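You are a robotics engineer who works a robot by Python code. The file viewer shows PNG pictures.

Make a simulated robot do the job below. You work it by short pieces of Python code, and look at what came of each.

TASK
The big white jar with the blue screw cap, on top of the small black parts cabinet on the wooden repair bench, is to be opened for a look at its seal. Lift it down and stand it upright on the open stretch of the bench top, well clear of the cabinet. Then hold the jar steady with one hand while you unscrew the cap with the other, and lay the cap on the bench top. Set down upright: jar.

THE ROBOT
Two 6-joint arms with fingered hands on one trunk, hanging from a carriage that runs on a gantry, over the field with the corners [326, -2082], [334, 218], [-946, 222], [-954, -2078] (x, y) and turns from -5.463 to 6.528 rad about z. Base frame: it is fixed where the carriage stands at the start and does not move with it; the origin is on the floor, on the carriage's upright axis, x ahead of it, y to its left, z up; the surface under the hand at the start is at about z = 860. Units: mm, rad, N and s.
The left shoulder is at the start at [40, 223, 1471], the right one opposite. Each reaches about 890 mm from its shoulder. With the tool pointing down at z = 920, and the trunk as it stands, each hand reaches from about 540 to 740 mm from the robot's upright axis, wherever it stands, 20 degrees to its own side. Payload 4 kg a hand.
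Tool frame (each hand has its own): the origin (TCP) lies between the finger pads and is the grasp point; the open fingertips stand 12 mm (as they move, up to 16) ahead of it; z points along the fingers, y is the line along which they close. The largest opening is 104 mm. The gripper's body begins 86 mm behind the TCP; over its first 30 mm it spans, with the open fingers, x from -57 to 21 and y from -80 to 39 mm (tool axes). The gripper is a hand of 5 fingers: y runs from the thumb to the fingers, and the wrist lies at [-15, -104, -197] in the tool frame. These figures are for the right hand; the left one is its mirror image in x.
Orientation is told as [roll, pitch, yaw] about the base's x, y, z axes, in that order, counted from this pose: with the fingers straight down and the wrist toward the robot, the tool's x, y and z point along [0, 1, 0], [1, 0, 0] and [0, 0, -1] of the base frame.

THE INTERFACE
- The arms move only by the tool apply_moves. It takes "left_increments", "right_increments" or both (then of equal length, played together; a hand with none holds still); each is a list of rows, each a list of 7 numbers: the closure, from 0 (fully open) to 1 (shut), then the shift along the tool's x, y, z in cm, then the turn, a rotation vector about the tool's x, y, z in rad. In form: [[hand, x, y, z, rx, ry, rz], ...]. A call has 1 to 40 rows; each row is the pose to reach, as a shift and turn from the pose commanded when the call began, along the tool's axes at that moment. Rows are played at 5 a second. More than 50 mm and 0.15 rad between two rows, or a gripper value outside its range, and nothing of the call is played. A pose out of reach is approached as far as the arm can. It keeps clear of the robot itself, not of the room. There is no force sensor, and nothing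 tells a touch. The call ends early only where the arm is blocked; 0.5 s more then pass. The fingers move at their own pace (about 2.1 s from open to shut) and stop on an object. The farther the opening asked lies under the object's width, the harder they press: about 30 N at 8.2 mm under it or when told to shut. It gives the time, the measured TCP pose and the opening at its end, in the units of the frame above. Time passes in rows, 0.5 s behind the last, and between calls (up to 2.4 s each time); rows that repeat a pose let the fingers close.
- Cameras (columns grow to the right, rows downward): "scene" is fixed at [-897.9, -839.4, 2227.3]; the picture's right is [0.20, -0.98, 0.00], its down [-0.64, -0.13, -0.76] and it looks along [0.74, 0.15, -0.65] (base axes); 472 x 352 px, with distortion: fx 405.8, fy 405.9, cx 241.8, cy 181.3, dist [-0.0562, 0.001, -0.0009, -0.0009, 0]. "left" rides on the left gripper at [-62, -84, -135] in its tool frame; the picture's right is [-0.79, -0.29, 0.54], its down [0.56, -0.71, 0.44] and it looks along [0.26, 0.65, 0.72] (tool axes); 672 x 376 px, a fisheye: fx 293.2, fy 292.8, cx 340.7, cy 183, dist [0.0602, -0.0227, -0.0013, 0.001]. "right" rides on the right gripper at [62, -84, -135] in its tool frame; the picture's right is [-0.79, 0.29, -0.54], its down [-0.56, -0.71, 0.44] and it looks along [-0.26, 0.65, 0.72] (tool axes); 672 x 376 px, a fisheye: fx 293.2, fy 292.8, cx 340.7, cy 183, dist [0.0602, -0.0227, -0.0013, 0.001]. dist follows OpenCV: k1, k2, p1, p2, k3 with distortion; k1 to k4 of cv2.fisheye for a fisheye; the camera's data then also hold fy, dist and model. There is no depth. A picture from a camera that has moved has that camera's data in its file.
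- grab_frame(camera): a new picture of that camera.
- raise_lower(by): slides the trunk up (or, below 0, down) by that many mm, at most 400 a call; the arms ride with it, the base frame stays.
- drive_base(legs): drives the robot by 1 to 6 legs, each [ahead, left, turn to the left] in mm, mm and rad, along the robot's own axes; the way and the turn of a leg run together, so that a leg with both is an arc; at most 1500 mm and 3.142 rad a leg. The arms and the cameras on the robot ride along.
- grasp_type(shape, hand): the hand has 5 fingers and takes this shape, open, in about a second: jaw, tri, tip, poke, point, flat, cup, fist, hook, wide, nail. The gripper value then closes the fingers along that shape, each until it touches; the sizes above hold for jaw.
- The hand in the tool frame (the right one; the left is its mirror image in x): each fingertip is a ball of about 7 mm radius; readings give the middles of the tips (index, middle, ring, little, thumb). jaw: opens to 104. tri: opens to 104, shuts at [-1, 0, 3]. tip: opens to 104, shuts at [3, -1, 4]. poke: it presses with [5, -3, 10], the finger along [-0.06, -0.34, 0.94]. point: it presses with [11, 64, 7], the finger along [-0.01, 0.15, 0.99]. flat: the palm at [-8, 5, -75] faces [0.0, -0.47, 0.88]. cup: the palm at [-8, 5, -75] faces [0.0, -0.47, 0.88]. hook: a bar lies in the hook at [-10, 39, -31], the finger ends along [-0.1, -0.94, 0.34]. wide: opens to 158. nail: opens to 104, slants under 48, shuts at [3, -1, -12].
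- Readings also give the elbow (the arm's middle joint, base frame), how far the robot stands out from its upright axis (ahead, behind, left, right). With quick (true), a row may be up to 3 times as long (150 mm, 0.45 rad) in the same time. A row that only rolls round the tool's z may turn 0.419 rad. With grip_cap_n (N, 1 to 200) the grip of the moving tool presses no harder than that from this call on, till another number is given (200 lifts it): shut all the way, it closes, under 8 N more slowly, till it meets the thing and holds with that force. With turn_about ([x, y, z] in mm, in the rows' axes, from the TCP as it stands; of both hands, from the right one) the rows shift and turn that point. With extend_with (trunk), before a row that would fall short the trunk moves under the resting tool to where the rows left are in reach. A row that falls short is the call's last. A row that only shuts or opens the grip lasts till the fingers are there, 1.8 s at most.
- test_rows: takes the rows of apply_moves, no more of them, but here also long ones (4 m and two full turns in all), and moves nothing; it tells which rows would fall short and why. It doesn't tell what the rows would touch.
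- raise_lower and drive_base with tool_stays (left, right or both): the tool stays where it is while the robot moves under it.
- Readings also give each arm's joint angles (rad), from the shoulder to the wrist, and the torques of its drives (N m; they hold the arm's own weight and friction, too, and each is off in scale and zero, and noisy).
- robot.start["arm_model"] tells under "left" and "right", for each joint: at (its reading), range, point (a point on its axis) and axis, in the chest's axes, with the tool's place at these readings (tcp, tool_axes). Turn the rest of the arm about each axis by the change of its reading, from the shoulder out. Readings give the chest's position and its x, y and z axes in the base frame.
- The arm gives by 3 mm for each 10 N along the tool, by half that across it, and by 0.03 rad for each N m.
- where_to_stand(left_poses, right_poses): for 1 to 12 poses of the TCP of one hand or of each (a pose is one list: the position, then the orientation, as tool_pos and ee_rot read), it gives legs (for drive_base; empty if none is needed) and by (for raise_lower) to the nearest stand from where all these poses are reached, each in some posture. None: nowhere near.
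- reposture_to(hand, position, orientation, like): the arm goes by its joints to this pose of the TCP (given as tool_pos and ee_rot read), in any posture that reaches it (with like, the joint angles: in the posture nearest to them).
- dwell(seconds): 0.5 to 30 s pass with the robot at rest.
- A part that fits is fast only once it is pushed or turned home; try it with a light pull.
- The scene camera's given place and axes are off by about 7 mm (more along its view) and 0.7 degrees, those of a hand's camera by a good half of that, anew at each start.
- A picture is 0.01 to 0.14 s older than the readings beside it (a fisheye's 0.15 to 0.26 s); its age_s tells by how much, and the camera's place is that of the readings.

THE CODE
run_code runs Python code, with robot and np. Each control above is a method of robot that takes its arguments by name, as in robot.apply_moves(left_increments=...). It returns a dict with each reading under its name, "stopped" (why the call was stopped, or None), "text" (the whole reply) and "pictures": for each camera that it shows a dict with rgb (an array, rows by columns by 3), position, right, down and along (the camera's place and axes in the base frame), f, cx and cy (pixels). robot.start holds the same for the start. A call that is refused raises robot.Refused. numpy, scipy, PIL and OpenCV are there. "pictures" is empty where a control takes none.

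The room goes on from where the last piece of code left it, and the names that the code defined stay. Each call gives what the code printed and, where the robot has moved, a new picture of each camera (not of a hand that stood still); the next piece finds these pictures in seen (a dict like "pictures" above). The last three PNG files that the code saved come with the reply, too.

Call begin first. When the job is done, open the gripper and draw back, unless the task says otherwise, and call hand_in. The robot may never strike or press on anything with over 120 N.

Request:
begin()

```text
The code runs in /workdir/runs/start0.
t: 0.0
left_tool_pos: [592.5, 424.1, 1390.8]
left_ee_rot: [0.0, 0.0, -0.001]
left_grip_width: 103.9
left_shape: jaw
left_fingertips: [[-10.6, 58.5, 3.2], [10.0, 59.4, 3.6], [31.2, 59.4, 0.8], [55.3, 54.8, -17.4], [0.1, -59.4, 2.4]]
left_joint angles: [0.991, 0.463, 0.0, 1.662, 0.478, -1.997, 0.045]
left_joint torques: [18.06, 5.73, -1.27, 3.45, -0.27, 0.72, -0.05]
left_elbow: [312.9, 376.0, 1329.5]
right_tool_pos: [377.1, -484.2, 1532.6]
right_ee_rot: [0.0, 0.001, 0.0]
right_grip_width: 103.7
right_shape: jaw
right_fingertips: [[11.6, 57.5, 2.6], [-10.3, 59.0, 3.3], [-31.4, 59.2, -0.1], [-55.5, 55.2, -17.8], [0.1, -59.6, 1.8]]
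right_joint angles: [0.742, 1.737, 0.0, 2.065, 1.763, -1.578, 0.487]
right_joint torques: [5.19, 11.14, -0.26, -1.61, -1.05, 0.69, -0.01]
right_elbow: [21.3, -563.1, 1532.3]
trunk travel left (down, up): [-644.0, 156.0]
robot x, y, heading: [-2.1, 0.6, 0.0]
stands out: [668.0, 94.0, 487.0, 635.0]
chest position: [-0.7, 0.5, 1470.7]
chest axes: [[1.0, 0.0, 0.0], [0.0, 1.0, 0.0], [0.0, 0.0, 1.0]]
at 0 s; pictures: scene, right, left
```

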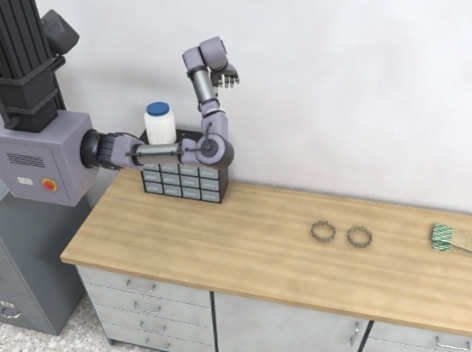

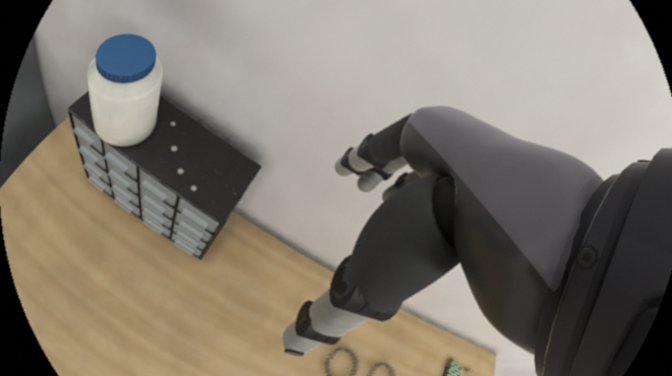

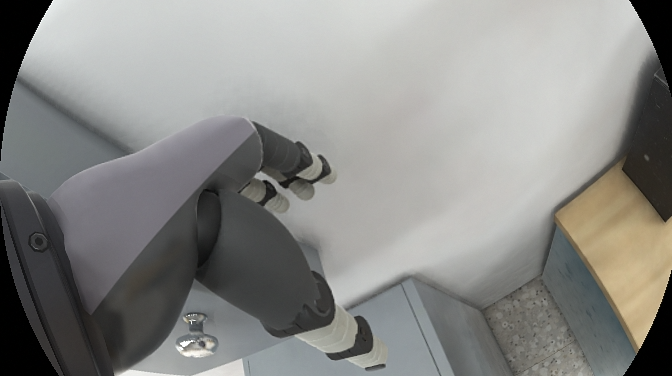

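```python
import json, cv2
from PIL import Image
s=robot.start
for k,v in s.items():
    if k not in('pictures','text'): print(k, v)
for c,p in s['pictures'].items():
    print(c,{k:v for k,v in p.items() if k!='rgb'})
def save(p,name,sc=3,box=None):
    im=p['rgb']
    if box: im=im[box[1]:box[3],box[0]:box[2]]
    Image.fromarray(cv2.resize(im,None,fx=sc,fy=sc,interpolation=cv2.INTER_CUBIC)).save(name)
save(s['pictures']['scene'],'a.png',3)
save(s['pictures']['right'],'b.png',4,(40,10,300,280))
import time
```

```text
stopped None
t 0.0
left_tool_pos [592.5, 424.1, 1390.8]
left_ee_rot [0.0, 0.0, -0.001]
left_grip_width 103.9
left_shape jaw
left_fingertips [[-10.6, 58.5, 3.2], [10.0, 59.4, 3.6], [31.2, 59.4, 0.8], [55.3, 54.8, -17.4], [0.1, -59.4, 2.4]]
left_joint angles [0.991, 0.463, 0.0, 1.662, 0.478, -1.997, 0.045]
left_joint torques [18.06, 5.73, -1.27, 3.45, -0.27, 0.72, -0.05]
left_elbow [312.9, 376.0, 1329.5]
right_tool_pos [377.1, -484.2, 1532.6]
right_ee_rot [0.0, 0.001, 0.0]
right_grip_width 103.7
right_shape jaw
right_fingertips [[11.6, 57.5, 2.6], [-10.3, 59.0, 3.3], [-31.4, 59.2, -0.1], [-55.5, 55.2, -17.8], [0.1, -59.6, 1.8]]
right_joint angles [0.742, 1.737, 0.0, 2.065, 1.763, -1.578, 0.487]
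right_joint torques [5.19, 11.14, -0.26, -1.61, -1.05, 0.69, -0.01]
right_elbow [21.3, -563.1, 1532.3]
trunk travel left (down, up) [-644.0, 156.0]
robot x, y, heading [-2.1, 0.6, 0.0]
stands out [668.0, 94.0, 487.0, 635.0]
chest position [-0.7, 0.5, 1470.7]
chest axes [[1.0, 0.0, 0.0], [0.0, 1.0, 0.0], [0.0, 0.0, 1.0]]
arm_model {'left': {'at': [0.991, 0.46164, 0.0, 1.6619, 0.47839, -1.99735, 0.04468], 'range': [[-1.15192, 2.96706], [-0.40143, 2.56563], [0.0, 0.0], [0.03491, 2.51327], [-2.86234, 2.86234], [-2.00713, 2.00713], [-3.00197, 3.00197]], 'point': [[40.0, 152.4, 0.0], [40.0, 223.0, 0.0], [117.3, 269.0, -50.6], [314.3, 376.3, -143.4], [385.6, 385.7, -69.2], [488.1, 439.7, 116.9], [521.2, 439.7, 73.0]], 'axis': [[0.0, -1.0, 0.0], [0.5478, 0.0, 0.8366], [0.0, 0.0, 0.0], [0.3726, -0.8953, -0.244], [-0.4773, 0.0406, -0.8778], [-0.0355, -0.999, -0.0268], [-0.6019, 0.0, 0.7986]], 'slides': [False, False, False, False, False, False, False], 'tcp': [592.6, 424.7, -80.4], 'tool_axes': [[-0.0001, 1.0, 0.0], [1.0, 0.0001, 0.0001], [0.0001, 0.0, -1.0]]}, 'right': {'at': [0.74246, 1.73695, 0.0, 2.0649, 1.76261, -1.57795, 0.48677], 'range': [[-1.15192, 2.96706], [-0.40143, 2.56563], [0.0, 0.0], [0.03491, 2.51327], [-2.86234, 2.86234], [-2.00713, 2.00713], [-3.00197, 3.00197]], 'point': [[40.0, -152.3, 0.0], [40.0, -223.0, 0.0], [28.5, -324.8, 12.6], [23.8, -562.4, 62.4], [100.8, -542.4, 128.5], [271.5, -499.5, 259.0], [304.6, -499.5, 215.1]], 'axis': [[0.0, -1.0, 0.0], [-0.7368, 0.0, -0.6762], [0.0, 0.0, 0.0], [-0.6668, 0.1654, 0.7266], [0.7017, 0.4677, 0.5375], [0.3735, -0.8839, 0.2816], [0.6018, -0.0002, -0.7987]], 'slides': [False, False, False, False, False, False, False], 'tcp': [375.9, -484.5, 61.8], 'tool_axes': [[0.0002, 1.0, -0.0001], [1.0, -0.0002, 0.0], [0.0, -0.0001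, -1.0]]}}
scene {'position': array([-897.9, -839.4, 2227.3]), 'right': array([ 0.2029, -0.9792,  0.    ]), 'down': array([-0.6393, -0.1325, -0.7575]), 'along': array([ 0.7417,  0.1537, -0.6529]), 'f': 405.8, 'cx': 241.8, 'cy': 181.3, 'fy': 405.9, 'dist': array([-0.0562,  0.001 , -0.0009, -0.0009,  0.    ]), 'model': 'radial', 'age_s': 0.055}
right {'position': array([ 289.6, -422.4, 1669.3]), 'right': array([ 0.2879, -0.7893,  0.5423]), 'down': array([-0.7058, -0.5577, -0.4368]), 'along': array([ 0.6472, -0.2569, -0.7177]), 'f': 293.2, 'cx': 340.7, 'cy': 183.0, 'fy': 292.8, 'dist': array([ 0.0602, -0.0227, -0.0013,  0.001 ]), 'model': 'fisheye', 'age_s': 0.161}
left {'position': array([ 507.7,  363.5, 1525.4]), 'right': array([-0.2886, -0.7891, -0.5423]), 'down': array([-0.7072,  0.5575, -0.4349]), 'along': array([ 0.6454,  0.258 , -0.719 ]), 'f': 293.2, 'cx': 340.7, 'cy': 183.0, 'fy': 292.8, 'dist': array([ 0.0602, -0.0227, -0.0013,  0.001 ]), 'model': 'fisheye', 'age_s': 0.186}
at 0 s; pictures: a.png, b.png
```

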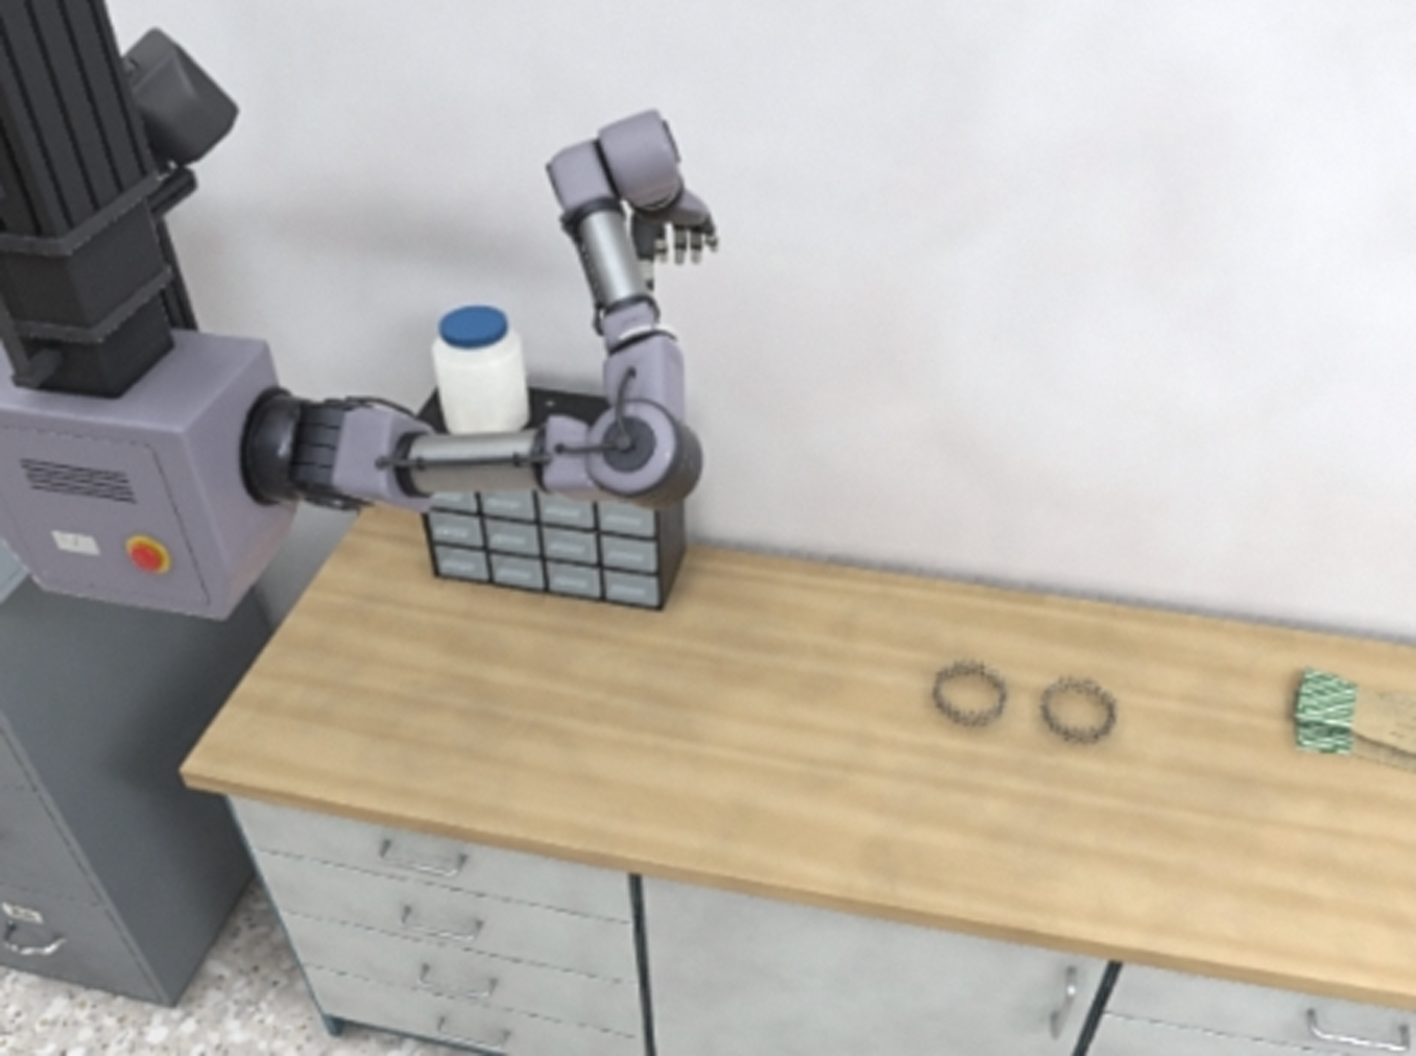

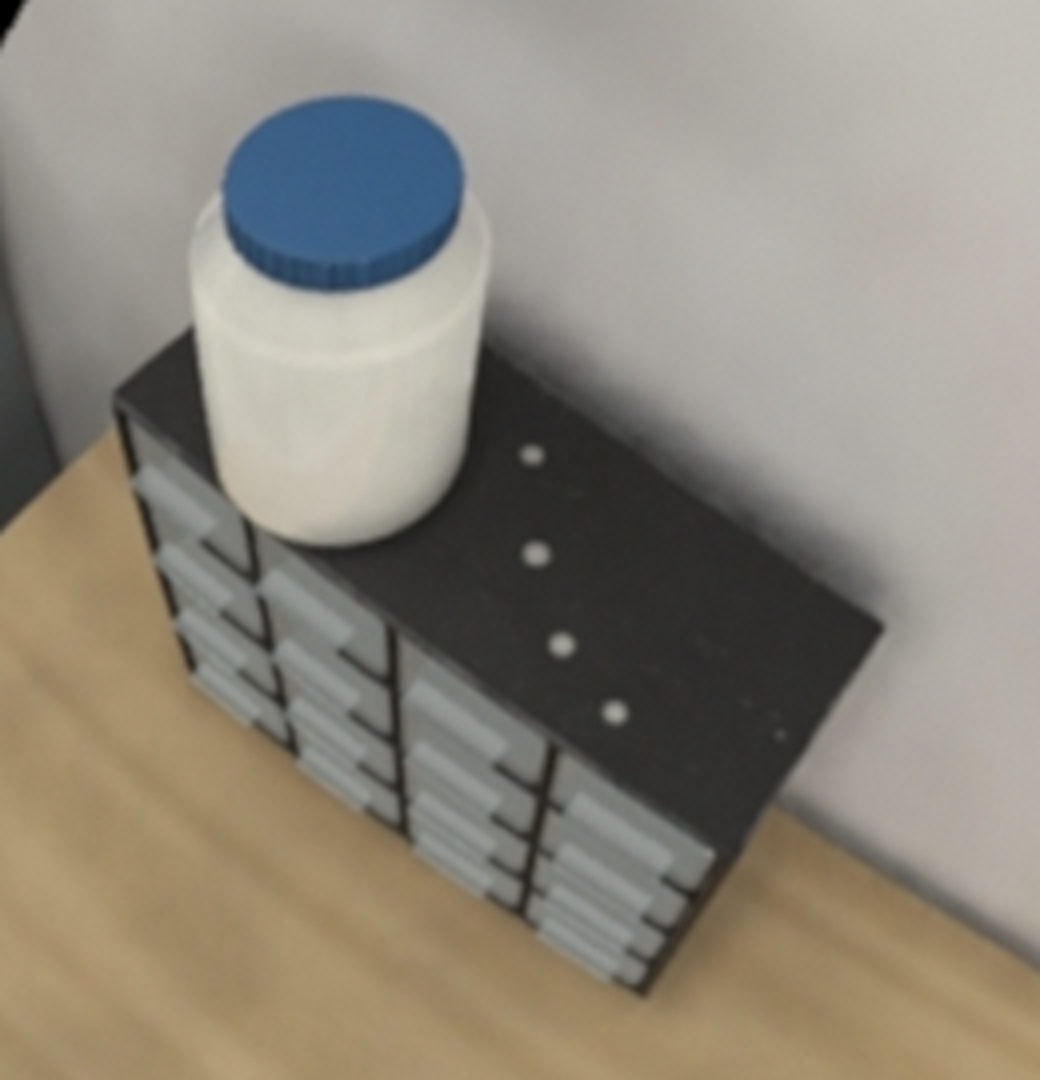

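```python
from scipy.spatial.transform import Rotation as Rot
from scipy.optimize import least_squares
np.set_printoptions(precision=1,suppress=True,linewidth=150)
def KD(p):
    return np.array([[p['f'],0,p['cx']],[0,p['fy'],p['cy']],[0,0,1.]]),np.array(p['dist'],float)
def CR(p): return np.array([p['right'],p['down'],p['along']],float)
def ray(p,u,v):
    K,D=KD(p)
    if p['model']=='fisheye':
        x=(u-p['cx'])/p['f'];y=(v-p['cy'])/p['fy'];r=np.hypot(x,y);th=r
        for i in range(30): th=r/(1+D[0]*th**2+D[1]*th**4+D[2]*th**6+D[3]*th**8)
        d=np.array([x/max(r,1e-9)*np.sin(th),y/max(r,1e-9)*np.sin(th),np.cos(th)])
    else:
        q=cv2.undistortPoints(np.array([[[u,v]]],float),K,D)[0,0]; d=np.array([q[0],q[1],1])
    d=CR(p).T@d
    return d/np.linalg.norm(d)
def proj(p,P):
    P=np.atleast_2d(np.array(P,float)); c=(P-p['position'])@CR(p).T
    K,D=KD(p)
    if p['model']=='fisheye':
        r=np.hypot(c[:,0],c[:,1]);th=np.arctan2(r,c[:,2]);t=th*(1+D[0]*th**2+D[1]*th**4+D[2]*th**6+D[3]*th**8)
        return np.c_[p['cx']+p['f']*t*c[:,0]/np.maximum(r,1e-9),p['cy']+p['fy']*t*c[:,1]/np.maximum(r,1e-9)]
    return cv2.projectPoints(c,np.zeros(3),np.zeros(3),K,D)[0][:,0]
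def onz(p,u,v,z):
    d=ray(p,u,v);return p['position']+d*(z-p['position'][2])/d[2]
def tri(obs):
    A=np.zeros((3,3));b=np.zeros(3)
    for p,u,v in obs:
        d=ray(p,u,v);M=np.eye(3)-np.outer(d,d);A+=M;b+=M@p['position']
    X=np.linalg.solve(A,b)
    return X,[round(float(np.linalg.norm(np.cross(X-p['position'],ray(p,u,v)))),1) for p,u,v in obs]
S0=s['pictures']['scene'];R0=s['pictures']['right'];L0=s['pictures']['left']
def a(u,v): return (S0,(u+.5)/3-.5,(v+.5)/3-.5)
def b(u,v): return (R0,40+(u+.5)/4-.5,10+(v+.5)/4-.5)
print('cap top',tri([a(474,325),b(344,178)]))
print('cab front right bottom',tri([a(662,608),b(645,995)]))
print('cab front left bottom',tri([a(436,575),b(191,680)]))
print('cab back right bottom',tri([a(687,545),b(775,800)]))
for n,(u,v) in dict(fl=(182,770),fr=(1416,985),bl=(362,510),br=(1416,640),ring1=(969,693),ring2=(1078,710),glove=(1325,712),cabfr=(662,608),cabfl=(436,575)).items():
    print(n,onz(*a(u,v),860))
for n,(u,v) in dict(tfl=(115,397),tfr=(716,853),tbr=(884,628)).items():
    for z in (1060,1080,1100,1120): print(n,onz(*b(u,v),z))
```

```text
cap top (array([ 566.3, -145.8, 1309.8]), [12.2, 12.2])
cab front right bottom (array([ 518.5, -430.1,  819.7]), [5.9, 5.9])
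cab front left bottom (array([502.6, -35.7, 840.9]), [8.7, 8.7])
cab back right bottom (array([ 717.7, -431.2,  791.7]), [0.8, 0.8])
fl [ 13.6 144.9 860. ]
fr [   11.6 -1522.3   860. ]
bl [616.5 139.5 860. ]
br [  650.3 -1650.6   860. ]
ring1 [ 393.9 -946.5  860. ]
ring2 [  391.7 -1109.    860. ]
glove [  460.5 -1478.2   860. ]
cabfr [ 480.6 -447.   860. ]
cabfl [480.7 -56.5 860. ]
tfl [ 541.7   40.6 1060. ]
tfl [ 533.4   25.4 1080. ]
tfl [ 525.1   10.2 1100. ]
tfl [ 516.8   -5.  1120. ]
tfr [ 540.1 -416.4 1060. ]
tfr [ 531.9 -416.6 1080. ]
tfr [ 523.6 -416.8 1100. ]
tfr [ 515.4 -417.  1120. ]
tbr [ 727.9 -425.8 1060. ]
tbr [ 713.5 -425.7 1080. ]
tbr [ 699.1 -425.6 1100. ]
tbr [ 684.7 -425.5 1120. ]
at 0 s; pictures: none, as the robot has not moved
```

```python
def ang(o1,o2): return np.arccos(ray(*o1)@ray(*o2))
C=np.array([566,-146,1310.])
print('cap d right',ang(b(223,190),b(464,178))*np.linalg.norm(C-R0['position']))
print('jar d right',ang(b(191,265),b(491,245))*np.linalg.norm(C-[0,0,50]-R0['position']))
print('cap d scene',ang(a(440,328),a(508,322))*np.linalg.norm(C-S0['position']))
print('jar d scene',ang(a(433,355),a(523,345))*np.linalg.norm(C-[0,0,50]-S0['position']))
R0m=np.array([[0,1,0],[1,0,0],[0,0,-1.]]).T
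def rpy2R(r): return Rot.from_euler('xyz',r).as_matrix()@R0m
def R2rpy(R): return Rot.from_matrix(R@R0m.T).as_euler('xyz')
AM=s['arm_model']
def fk(h,q,chest=None):
    m=AM[h];R=np.eye(3);t=np.zeros(3);pts=[]
    for i in range(7):
        p=np.array(m['point'][i]);ax=np.array(m['axis'][i])
        pts.append(R@p+t)
        if np.linalg.norm(ax)<.5: continue
        Ri=Rot.from_rotvec(ax/np.linalg.norm(ax)*(q[i]-m['at'][i])).as_matrix()
        t=R@(p-Ri@p)+t;R=R@Ri
    P=R@np.array(m['tcp'])+t;Rt=R@np.array(m['tool_axes']).T
    pts=np.array(pts)
    if chest is not None:
        c,A=chest;P=A@P+c;Rt=A@Rt;pts=pts@A.T+c
    return P,Rt,pts
def ik(h,P,R,chest,q0=None,n=30):
    m=AM[h];idx=[0,1,3,4,5,6];lo=np.array([m['range'][i][0] for i in idx]);hi=np.array([m['range'][i][1] for i in idx])
    def full(x): return np.insert(x,2,0.)
    def f(x):
        p,r,_=fk(h,full(x),chest);return np.r_[p-P,200*Rot.from_matrix(r@R.T).as_rotvec()]
    out=[];rng=np.random.default_rng(0)
    starts=[np.clip(np.array(q0)[idx],lo+1e-4,hi-1e-4)] if q0 is not None else [lo+(hi-lo)*rng.random(6) for i in range(n)]
    for x0 in starts:
        r=least_squares(f,x0,bounds=(lo,hi),max_nfev=60)
        if q0 is not None: return full(r.x),np.linalg.norm(r.fun)
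        if np.linalg.norm(r.fun)<1 and not any(np.abs(o-full(r.x)).max()<.05 for o in out): out.append(full(r.x))
    return out
def chestof(r): return np.array(r['chest position']),np.array(r['chest axes']).T
print(fk('right',s['right_joint angles'],chestof(s)))
print(fk('right',[0]*7)); print(fk('left',[0]*7))
r=robot.grab_frame(camera='scene'); print(r.keys()); print(r['text'])
save(L0,'a.png',2); save(R0,'b.png',2)
```

```text
cap d right 99.8386837760907
jar d right 133.4579423057252
cap d scene 99.5705174757617
jar d scene 134.41317729206642
(array([ 375.2, -483.9, 1532.3]), array([[ 0.,  1., -0.],
       [ 1., -0.,  0.],
       [ 0., -0., -1.]]), array([[  39.3, -151.8, 1470.7],
       [  39.3, -222.5, 1470.7],
       [  27.8, -324.3, 1483.3],
       [  23.1, -561.9, 1533.1],
       [ 100.1, -541.9, 1599.2],
       [ 270.9, -499. , 1729.6],
       [ 304. , -499. , 1685.7]]))
(array([   4.8, -270.6, -873.4]), array([[ 0. ,  0.8, -0.6],
       [ 1. , -0. ,  0. ],
       [-0. , -0.6, -0.8]]), array([[  40. , -152.3,    0. ],
       [  40. , -223. ,    0. ],
       [  40.1, -223. , -103.2],
       [  70.3, -223. , -344.1],
       [  40. , -223. , -443.1],
       [  40.1, -285.6, -653. ],
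       [  40.1, -285.6, -708. ]]))
(array([   4.8,  270.6, -873.4]), array([[ 0. ,  0.8, -0.6],
       [ 1. , -0. ,  0. ],
       [ 0. , -0.6, -0.8]]), array([[  40. ,  152.4,    0. ],
       [  40. ,  223. ,    0. ],
       [  40. ,  223. , -103.2],
       [  70.3,  223. , -344.1],
       [  40. ,  223. , -442.9],
       [  40. ,  285.6, -653. ],
       [  40.1,  285.6, -707.9]]))
dict_keys(['stopped', 'text', 'taken', 'pictures'])
taken
at 0 s; pictures: a.png, b.png
```

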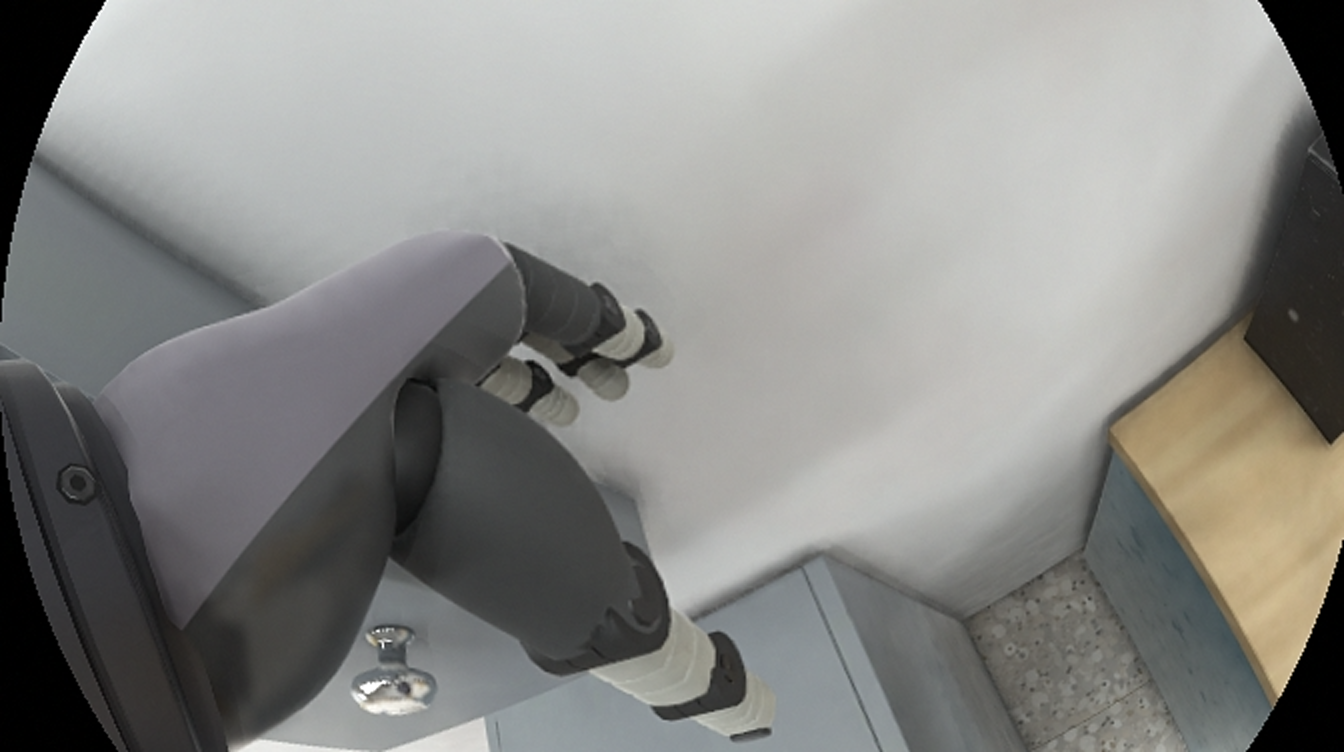

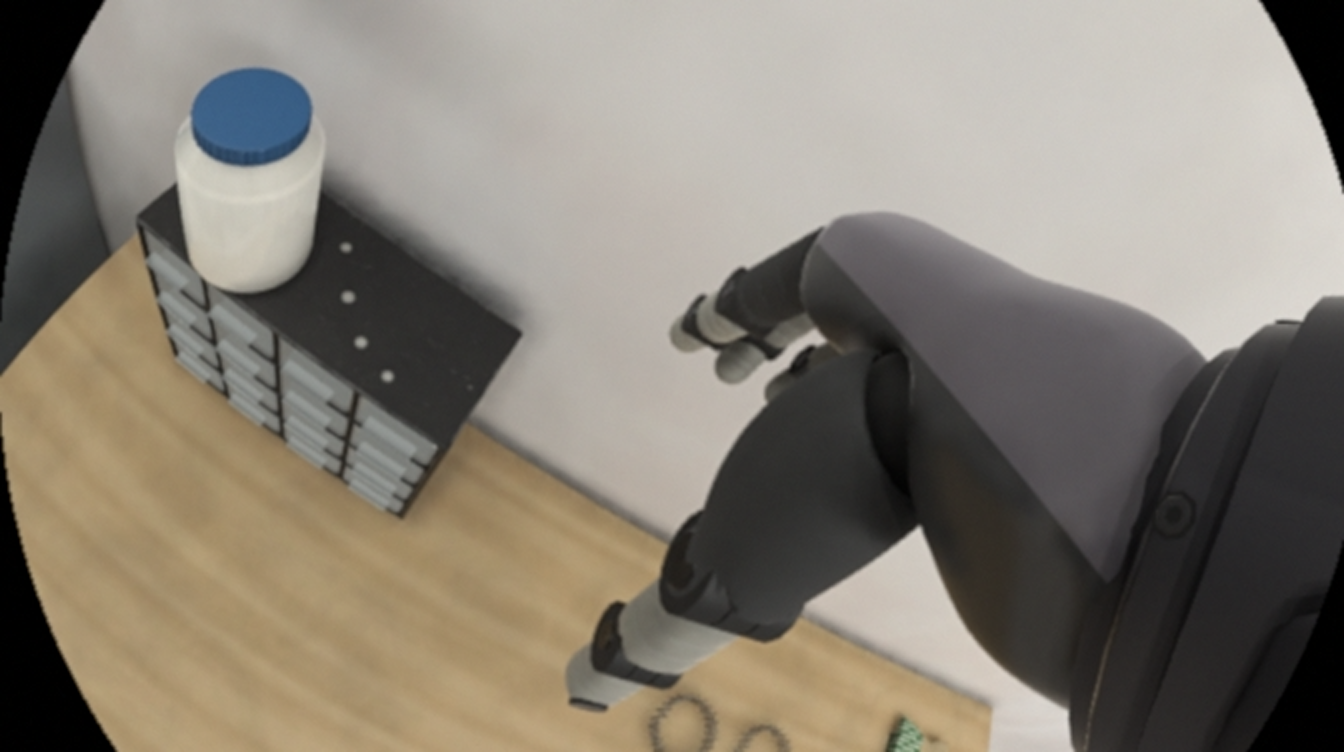

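```python
views=[('R0',R0),('L0',L0),('S0',S0)]
def show(r):
    for k in ('stopped','t','left_tool_pos','left_ee_rot','left_grip_width','right_tool_pos','right_ee_rot','right_grip_width','robot x, y, heading','chest position'):
        if k in r: print(k,r[k],end='; ')
    print()
r=robot.drive_base(legs=[[-200,-130,0]]); show(r); st=r
print(r['text']); print(r['pictures'].keys())
R1=robot.grab_frame(camera='right')['pictures']['right'];L1=robot.grab_frame(camera='left')['pictures']['left'];S1=robot.grab_frame(camera='scene')['pictures']['scene']
```

```text
stopped None; t 2.0; left_tool_pos [395.0, 292.6, 1389.9]; left_ee_rot [0.0, 0.0, -0.001]; left_grip_width 103.9; right_tool_pos [177.2, -616.3, 1532.8]; right_ee_rot [0.0, 0.001, 0.0]; right_grip_width 103.6; robot x, y, heading [-199.6, -128.5, 0.002]; chest position [-197.7, -130.9, 1471.0]; 
t: 2.0
left_tool_pos: [395.0, 292.6, 1389.9]
left_ee_rot: [0.0, 0.0, -0.001]
left_grip_width: 103.9
left_shape: jaw
left_fingertips: [[-10.6, 58.5, 3.2], [10.0, 59.4, 3.6], [31.2, 59.4, 0.8], [55.3, 54.8, -17.4], [0.1, -59.4, 2.4]]
left_joint angles: [0.991, 0.463, 0.0, 1.662, 0.478, -1.997, 0.045]
left_joint torques: [18.18, 5.99, -1.38, 3.64, -0.25, 0.68, -0.07]
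left_elbow: [119.0, 246.3, 1326.5]
right_tool_pos: [177.2, -616.3, 1532.8]
right_ee_rot: [0.0, 0.001, 0.0]
right_grip_width: 103.6
right_shape: jaw
right_fingertips: [[11.6, 57.5, 2.6], [-10.3, 59.0, 3.3], [-31.4, 59.2, -0.1], [-55.5, 55.2, -17.8], [0.1, -59.6, 1.8]]
right_joint angles: [0.744, 1.737, 0.0, 2.065, 1.763, -1.578, 0.487]
right_joint torques: [4.93, 11.59, -0.18, -1.64, -1.05, 0.67, -0.04]
right_elbow: [-173.8, -694.1, 1533.9]
trunk travel left (down, up): [-644.0, 156.0]
robot x, y, heading: [-199.6, -128.5, 0.002]
stands out: [668.0, 94.0, 487.0, 635.0]
chest position: [-197.7, -130.9, 1471.0]
chest axes: [[1.0, -0.0001, -0.0001], [0.0001, 1.0, -0.0001], [0.0001, 0.0001, 1.0]]
dict_keys([])
at 2 s; pictures: scene, right, left
```

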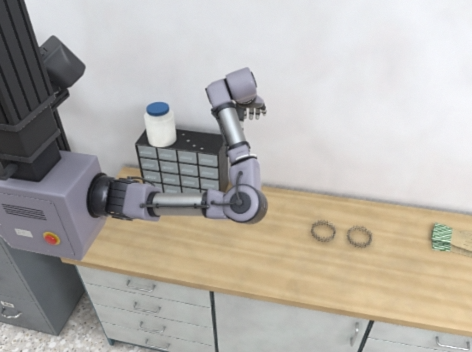

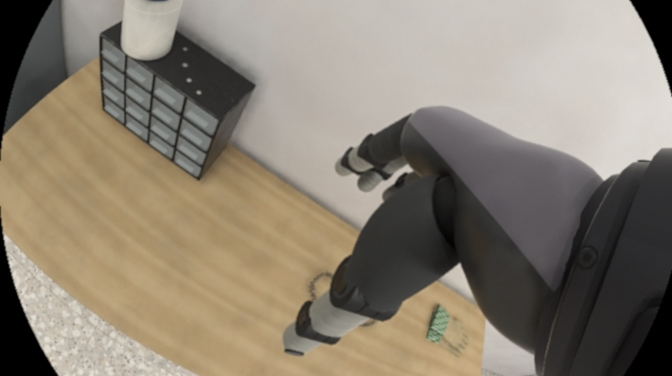

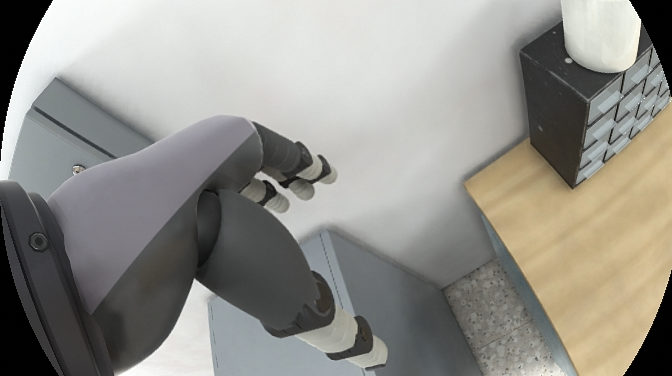

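```python
def grab(c): return robot.grab_frame(camera=c)['pictures'][c]
r=robot.drive_base(legs=[[-50,-330,0]]); show(r); st=r
r=robot.raise_lower(by=100); show(r); st=r
R2=grab('right');L2=grab('left');S2=grab('scene')
save(L1,'a.png',4,(440,0,672,230)); save(R1,'b.png',4,(60,0,290,200)); save(L2,'c.png',2)
```

```text
stopped None; t 4.4; left_tool_pos [344.9, -38.8, 1390.3]; left_ee_rot [0.0, 0.0, 0.001]; left_grip_width 103.9; right_tool_pos [129.7, -947.3, 1532.8]; right_ee_rot [0.0, 0.001, 0.002]; right_grip_width 103.6; robot x, y, heading [-248.7, -464.7, 0.003]; chest position [-246.3, -464.1, 1470.5]; 
stopped None; t 6.2; left_tool_pos [343.6, -38.7, 1489.8]; left_ee_rot [0.0, 0.0, 0.001]; left_grip_width 103.9; right_tool_pos [128.1, -948.1, 1632.6]; right_ee_rot [0.0, 0.001, 0.0]; right_grip_width 103.6; robot x, y, heading [-246.9, -466.4, 0.004]; chest position [-247.1, -463.4, 1570.3];
at 6 s; pictures: scene, right, left, a.png, b.png, c.png
```

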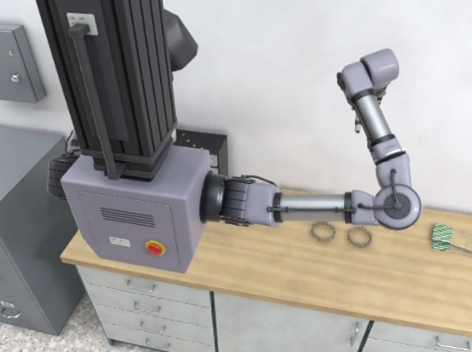

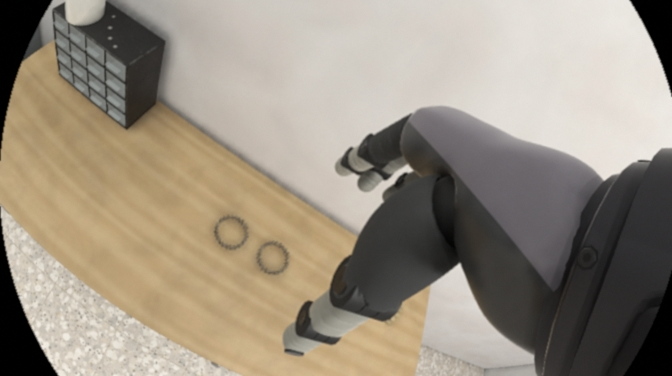

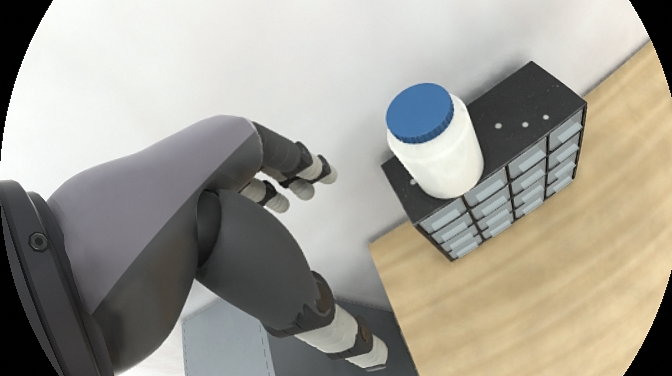

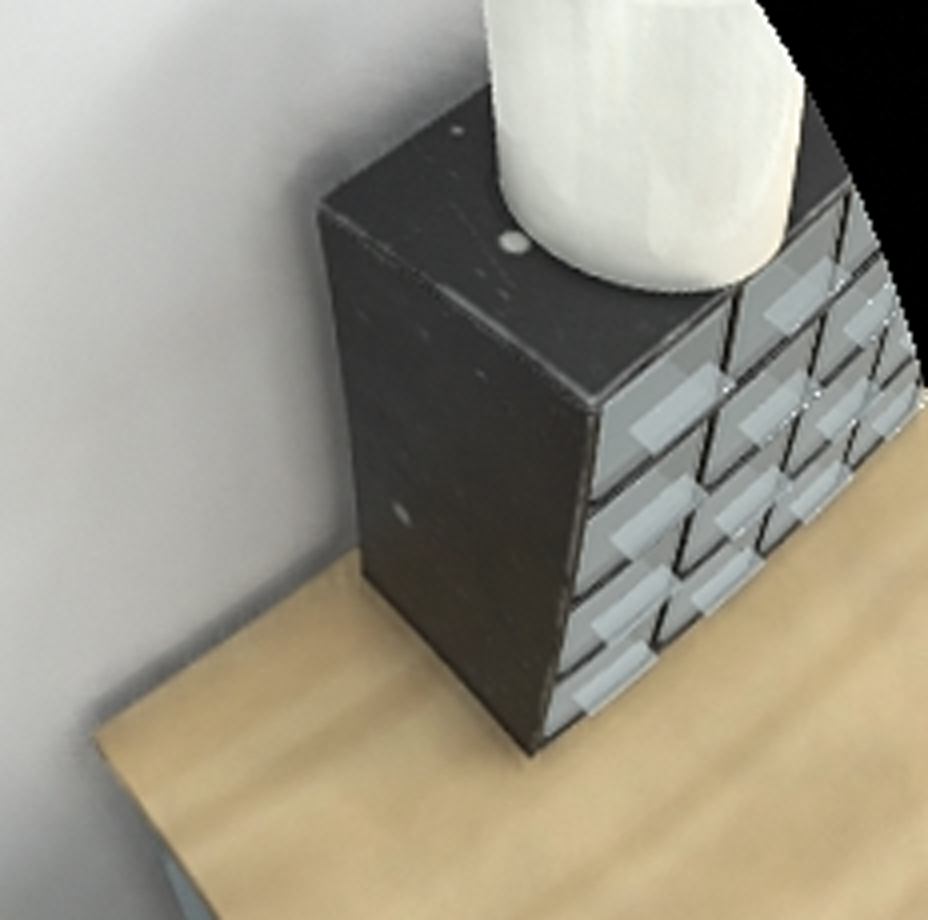

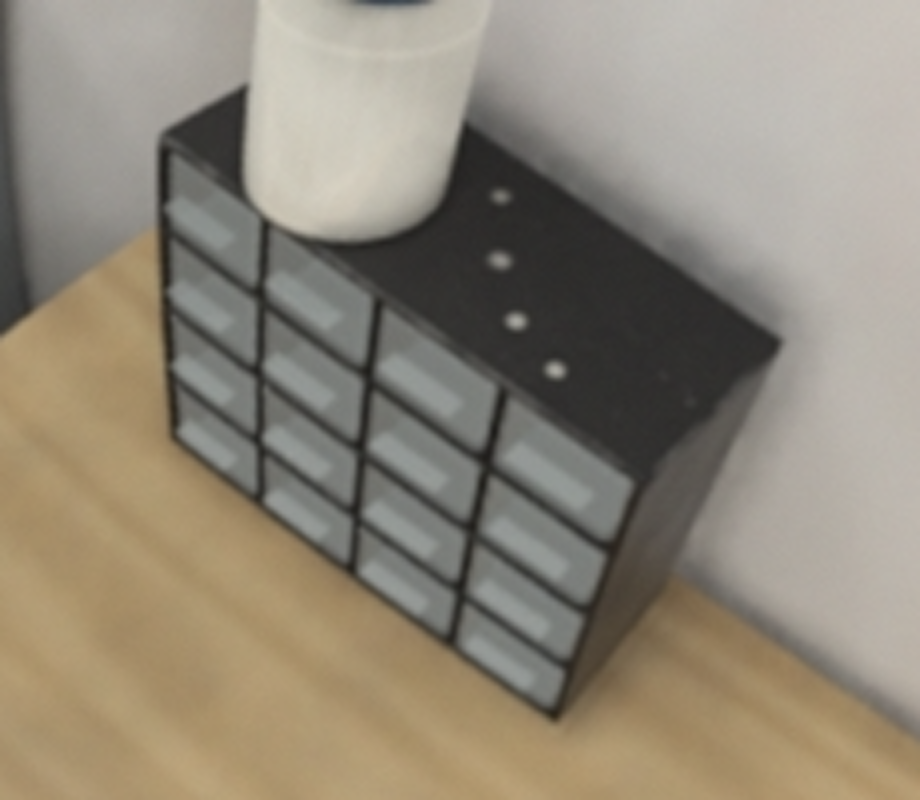

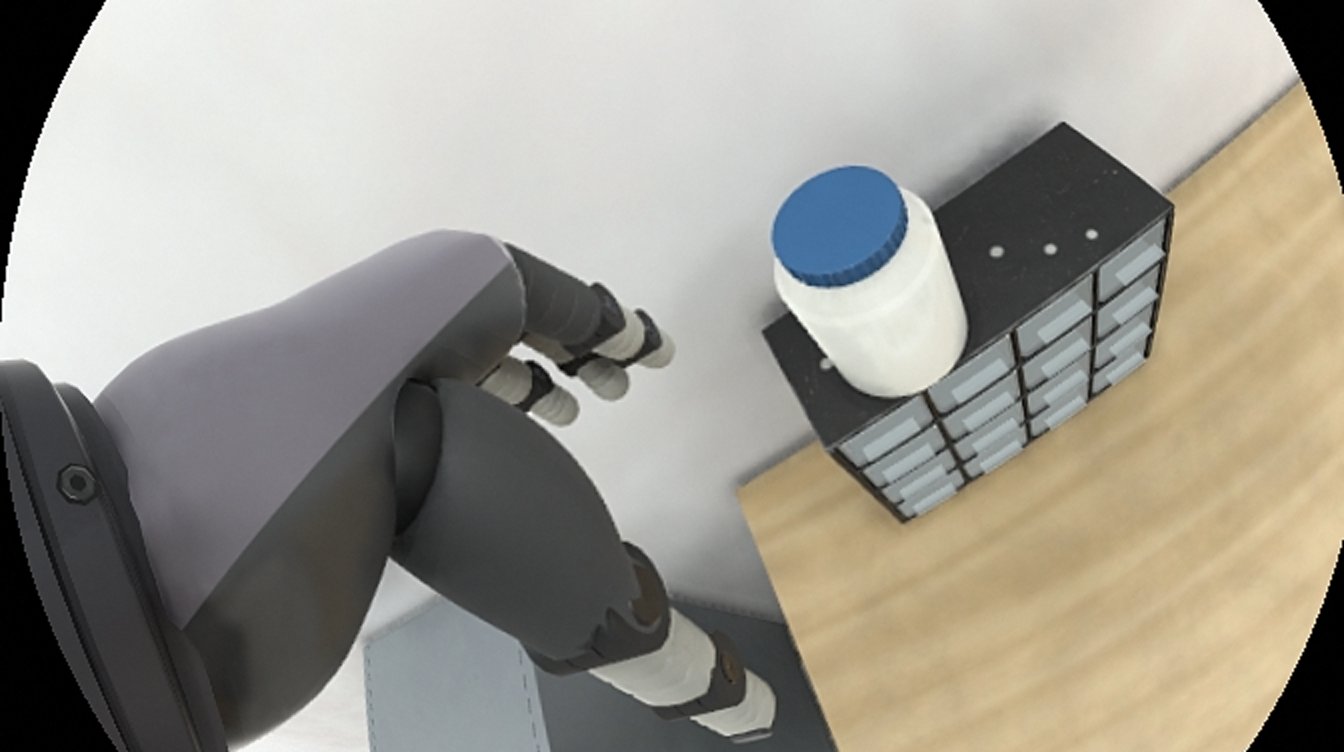

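```python
def mk(p,sc,x0=0,y0=0): return lambda u,v:(p,x0+(u+.5)/sc-.5,y0+(v+.5)/sc-.5)
l1=mk(L1,4,440,0);r1=mk(R1,4,60,0);l2=mk(L2,2);r2=mk(R2,1);s1=mk(S1,1)
feat=dict(
 tfl=[b(115,397),l1(594,404),r1(162,138),l2(829,449)],
 tfr=[b(716,853),r1(640,478),l2(1174,205)],
 tbr=[b(884,628),r1(781,343),l2(1062,122)],
 tbl=[l1(320,206),l2(762,330)],
 bfl=[b(191,680),l1(533,757),r1(172,437),l2(903,523)],
 bfr=[b(645,995),r1(558,719),l2(1149,358),r2(127,128)],
 d2=[b(536,554),r1(499,260),l2(996,252)],
 d3=[b(562,645),r1(516,321),l2(1050,249)],
 d4=[b(615,713),r1(555,370),l2(1091,234)],
 bl=[l1(95,738),l2(737,490),mk(L0,2)(1110,432)],
 cap=[b(344,178),l2(838,220)])
for k,o in feat.items(): print(k,*tri(o))
for n,(u,v) in dict(ring1=(231,232),ring2=(272,257)).items(): print(n,onz(R2,u,v,860))
```

```text
tfl [ 501.   -31.7 1154.4] [1.5, 2.1, 1.2, 1.4]
tfr [ 496.4 -421.5 1163.6] [4.2, 3.5, 2.3]
tbr [ 656.  -425.7 1157.9] [1.3, 0.6, 1.8]
tbl [ 655.1  -30.  1157.6] [2.1, 2.1]
bfl [498.4 -30.8 859.7] [3.9, 3.4, 4.2, 3.4]
bfr [ 500.5 -424.4  863.9] [3.8, 4.7, 8.9, 1.1]
d2 [ 573.4 -262.3 1158.1] [1.1, 0.8, 1.9]
d3 [ 541.6 -302.3 1158.2] [1.2, 1.0, 2.1]
d4 [ 528.4 -342.3 1158.4] [1.2, 1.0, 2.1]
bl [673.2 171.2 853.8] [1.2, 4.5, 4.0]
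cap [ 561.6 -141.8 1323.3] [1.0, 1.0]
ring1 [ 413.  -925.6  860. ]
ring2 [  413.8 -1084.3   860. ]
at 6 s; pictures: none, as the robot has not moved
```

```python
def circ(c,r,n=90):
    t=np.linspace(0,2*np.pi,n,endpoint=False);return np.c_[c[0]+r*np.cos(t),c[1]+r*np.sin(t),np.full(n,c[2])]
def overlay(p,curves,name,sc=4,box=None):
    im=p['rgb'];x0=y0=0
    if box: im=im[box[1]:box[3],box[0]:box[2]];x0,y0=box[:2]
    im=cv2.resize(im,None,fx=sc,fy=sc,interpolation=cv2.INTER_CUBIC).copy()
    for c in curves:
        for u,v in proj(p,c):
            if abs(u)<5000 and abs(v)<5000: cv2.circle(im,(int(round((u-x0+.5)*sc-.5)),int(round((v-y0+.5)*sc-.5))),1,(255,0,0),-1)
    Image.fromarray(im).save(name)
def bluecont(p,sc=4):
    im=cv2.resize(p['rgb'],None,fx=sc,fy=sc,interpolation=cv2.INTER_CUBIC).astype(float)
    m=((im[...,2]-im[...,0])>28)&(im[...,2]>1.45*im[...,0])
    cs,_=cv2.findContours(m.astype(np.uint8),cv2.RETR_EXTERNAL,cv2.CHAIN_APPROX_NONE)
    c=max(cs,key=cv2.contourArea)[:,0].astype(float)
    return (c+.5)/sc-.5
def hulldist(pts,hp):
    h=cv2.convexHull((hp*100).astype(np.float32))
    return np.array([cv2.pointPolygonTest(h,(float(u*100),float(v*100)),True)/100 for u,v in pts])
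def fitcap(ps,x0,fix=None):
    cs=[bluecont(p)[::8] for p in ps]
    x0=np.array(x0,float);free=[i for i in range(5) if not fix or i not in fix]
    def f(xx):
        x=x0.copy();x[free]=xx
        return np.concatenate([hulldist(c,proj(p,np.r_[circ(x[:3],x[3]),circ([x[0],x[1],x[2]-x[4]],x[3])])) for p,c in zip(ps,cs)])
    r=least_squares(lambda d:f(x0[free]+d-1000),np.full(len(free),1000.),diff_step=2e-4,loss='soft_l1',f_scale=.5)
    x=x0.copy();x[free]=x0[free]+r.x-1000
    return x,np.sqrt(np.mean(r.fun**2))
x,e=fitcap([R0,L2],[562,-142,1323,48,15]);print(x,e)
cv=[circ(x[:3],x[3]),circ([x[0],x[1],x[2]-x[4]],x[3]),circ([x[0],x[1],1165],62),circ([x[0],x[1],1280],62)]
overlay(L2,cv,'a.png',6,(360,60,510,220));overlay(R0,cv,'b.png',6,(60,20,200,160));overlay(L1,cv,'c.png',6,(530,0,672,110))
```

```text
[ 563.  -140.6 1325.3   48.7   14.9] 0.3395642546685896
at 6 s; pictures: a.png, b.png, c.png
```

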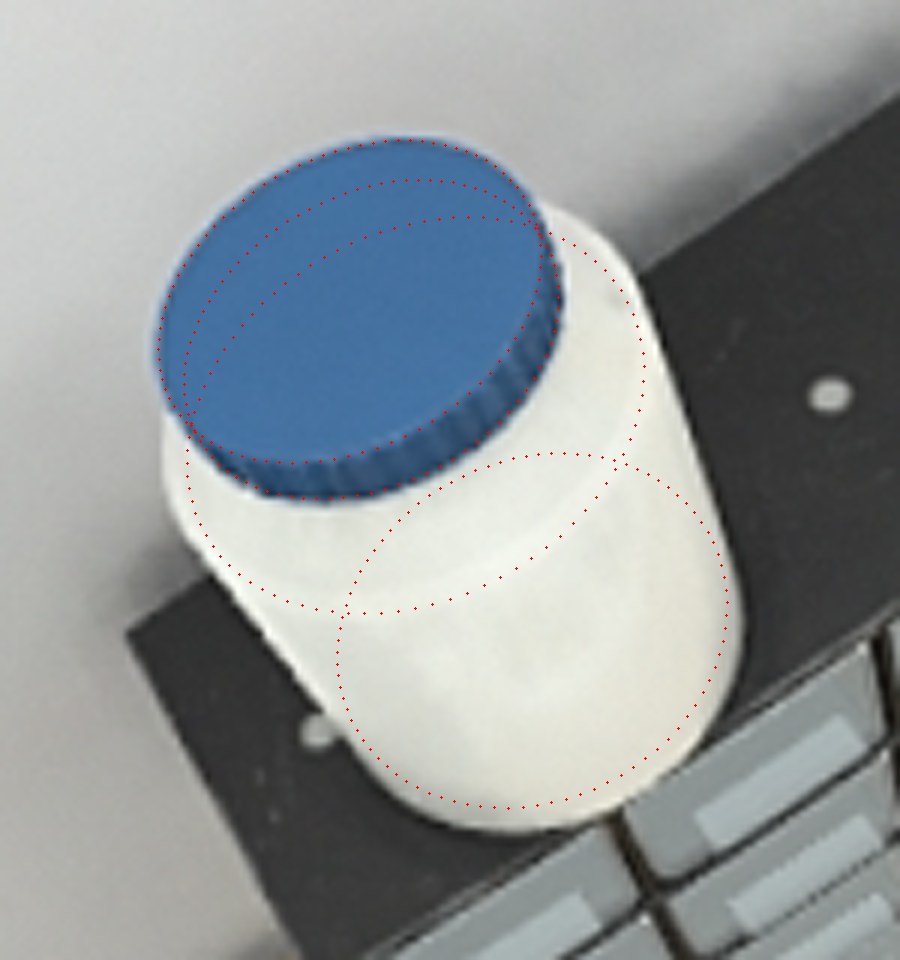

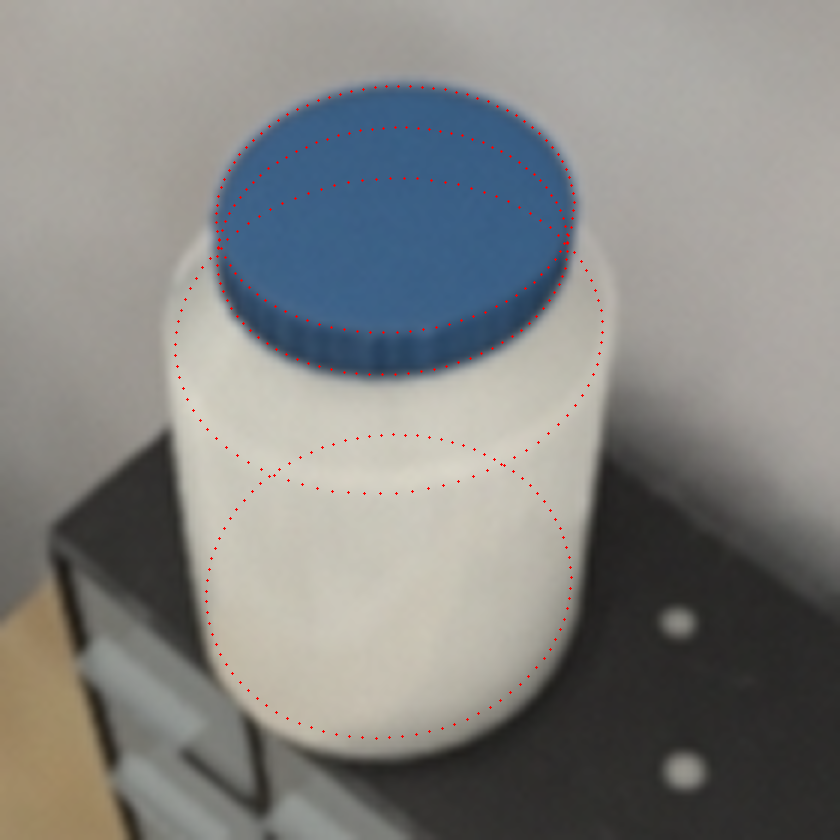

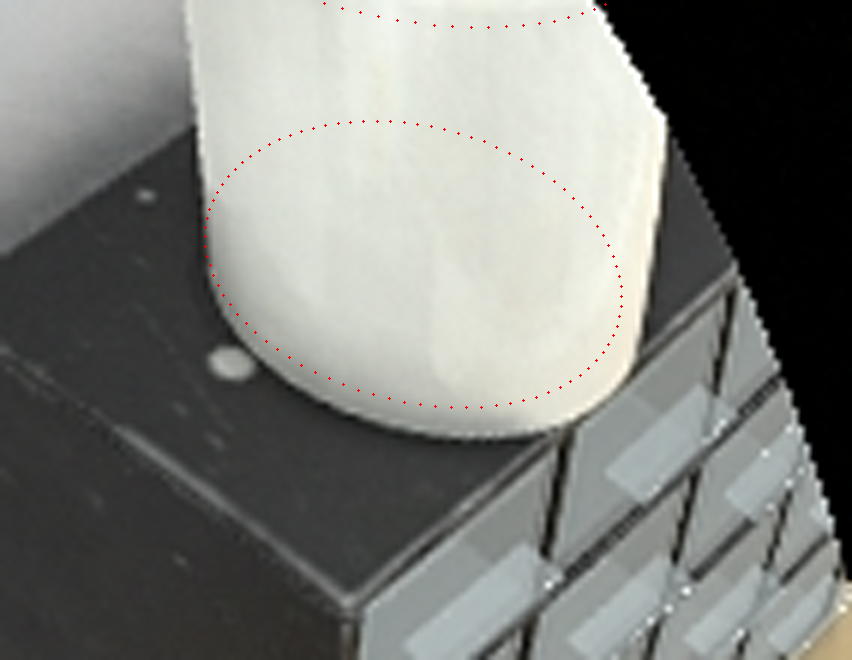

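```python
r=robot.grasp_type(shape='wide',hand='left'); r=robot.grasp_type(shape='wide',hand='right')
print(r['left_grip_width'],r['left_fingertips']);print(r['right_grip_width'],r['right_fingertips'])
for g in (0.1,0.18,0.3,0.38,0.45,0.0):
    rows=[[g,0,0,0,0,0,0]]*3
    r=robot.apply_moves(left_increments=rows,right_increments=rows)
    print(g,r['left_grip_width'],r['left_fingertips']);print(g,r['right_grip_width'],r['right_fingertips'])
st=r;print(r['pictures'].keys())
```

```text
157.6 [[-13.8, 85.6, -17.3], [9.5, 86.1, -17.0], [33.7, 86.3, -20.1], [59.8, 78.0, -39.7], [0.0, -84.7, -14.9]]
157.2 [[14.2, 84.6, -16.7], [-9.9, 85.4, -15.7], [-34.1, 81.4, -16.2], [-59.0, 73.5, -35.6], [-0.1, -86.0, -14.4]]
0.1 140.3 [[-13.2, 77.6, -9.2], [10.2, 78.4, -9.2], [32.7, 78.2, -12.4], [57.3, 71.2, -31.2], [-0.3, -79.5, -10.5]]
0.1 141.4 [[12.6, 77.1, -9.8], [-9.8, 79.5, -9.0], [-33.6, 78.1, -12.1], [-57.2, 69.4, -28.5], [0.1, -77.5, -10.7]]
0.18 128.3 [[-11.9, 71.1, -5.0], [9.8, 71.5, -4.0], [32.1, 71.6, -7.2], [56.6, 63.3, -24.2], [0.6, -72.2, -3.9]]
0.18 130.1 [[11.4, 69.6, -5.2], [-9.9, 73.1, -4.0], [-32.4, 72.4, -7.9], [-57.2, 64.1, -24.7], [0.4, -72.0, -4.3]]
0.3 110.6 [[-10.3, 60.9, 2.2], [9.7, 61.1, 1.3], [30.8, 62.6, -2.4], [55.5, 55.5, -18.5], [0.5, -62.4, -0.3]]
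0.3 109.8 [[11.1, 61.8, 0.6], [-9.3, 63.5, 2.5], [-30.5, 63.6, -0.1], [-55.4, 55.2, -17.7], [-0.2, -62.8, 0.4]]
0.38 95.6 [[-10.8, 54.5, 4.1], [9.9, 55.8, 4.4], [30.9, 56.7, 0.8], [53.5, 50.0, -16.2], [-0.5, -57.3, 1.7]]
0.38 95.4 [[10.2, 53.6, 4.0], [-9.8, 56.5, 4.0], [-31.1, 56.4, -1.5], [-53.8, 51.1, -15.9], [0.3, -56.8, 2.9]]
0.45 86.1 [[-10.1, 50.0, 4.3], [10.6, 49.8, 3.8], [30.1, 50.9, 1.2], [53.0, 48.8, -15.1], [-0.1, -51.3, 2.8]]
0.45 86.0 [[9.7, 49.2, 5.2], [-10.4, 51.3, 4.0], [-30.0, 50.6, -0.3], [-52.3, 49.3, -14.7], [0.4, -52.0, 2.8]]
0.0 157.4 [[-13.3, 85.1, -17.4], [10.8, 85.9, -15.6], [33.2, 86.4, -19.9], [59.3, 77.2, -38.4], [0.1, -85.4, -15.4]]
0.0 157.7 [[14.6, 85.4, -17.8], [-9.9, 85.7, -16.1], [-33.7, 86.6, -20.0], [-59.9, 77.9, -40.3], [1.1, -84.8, -13.8]]
dict_keys([])
at 18 s; pictures: scene, right, left
```

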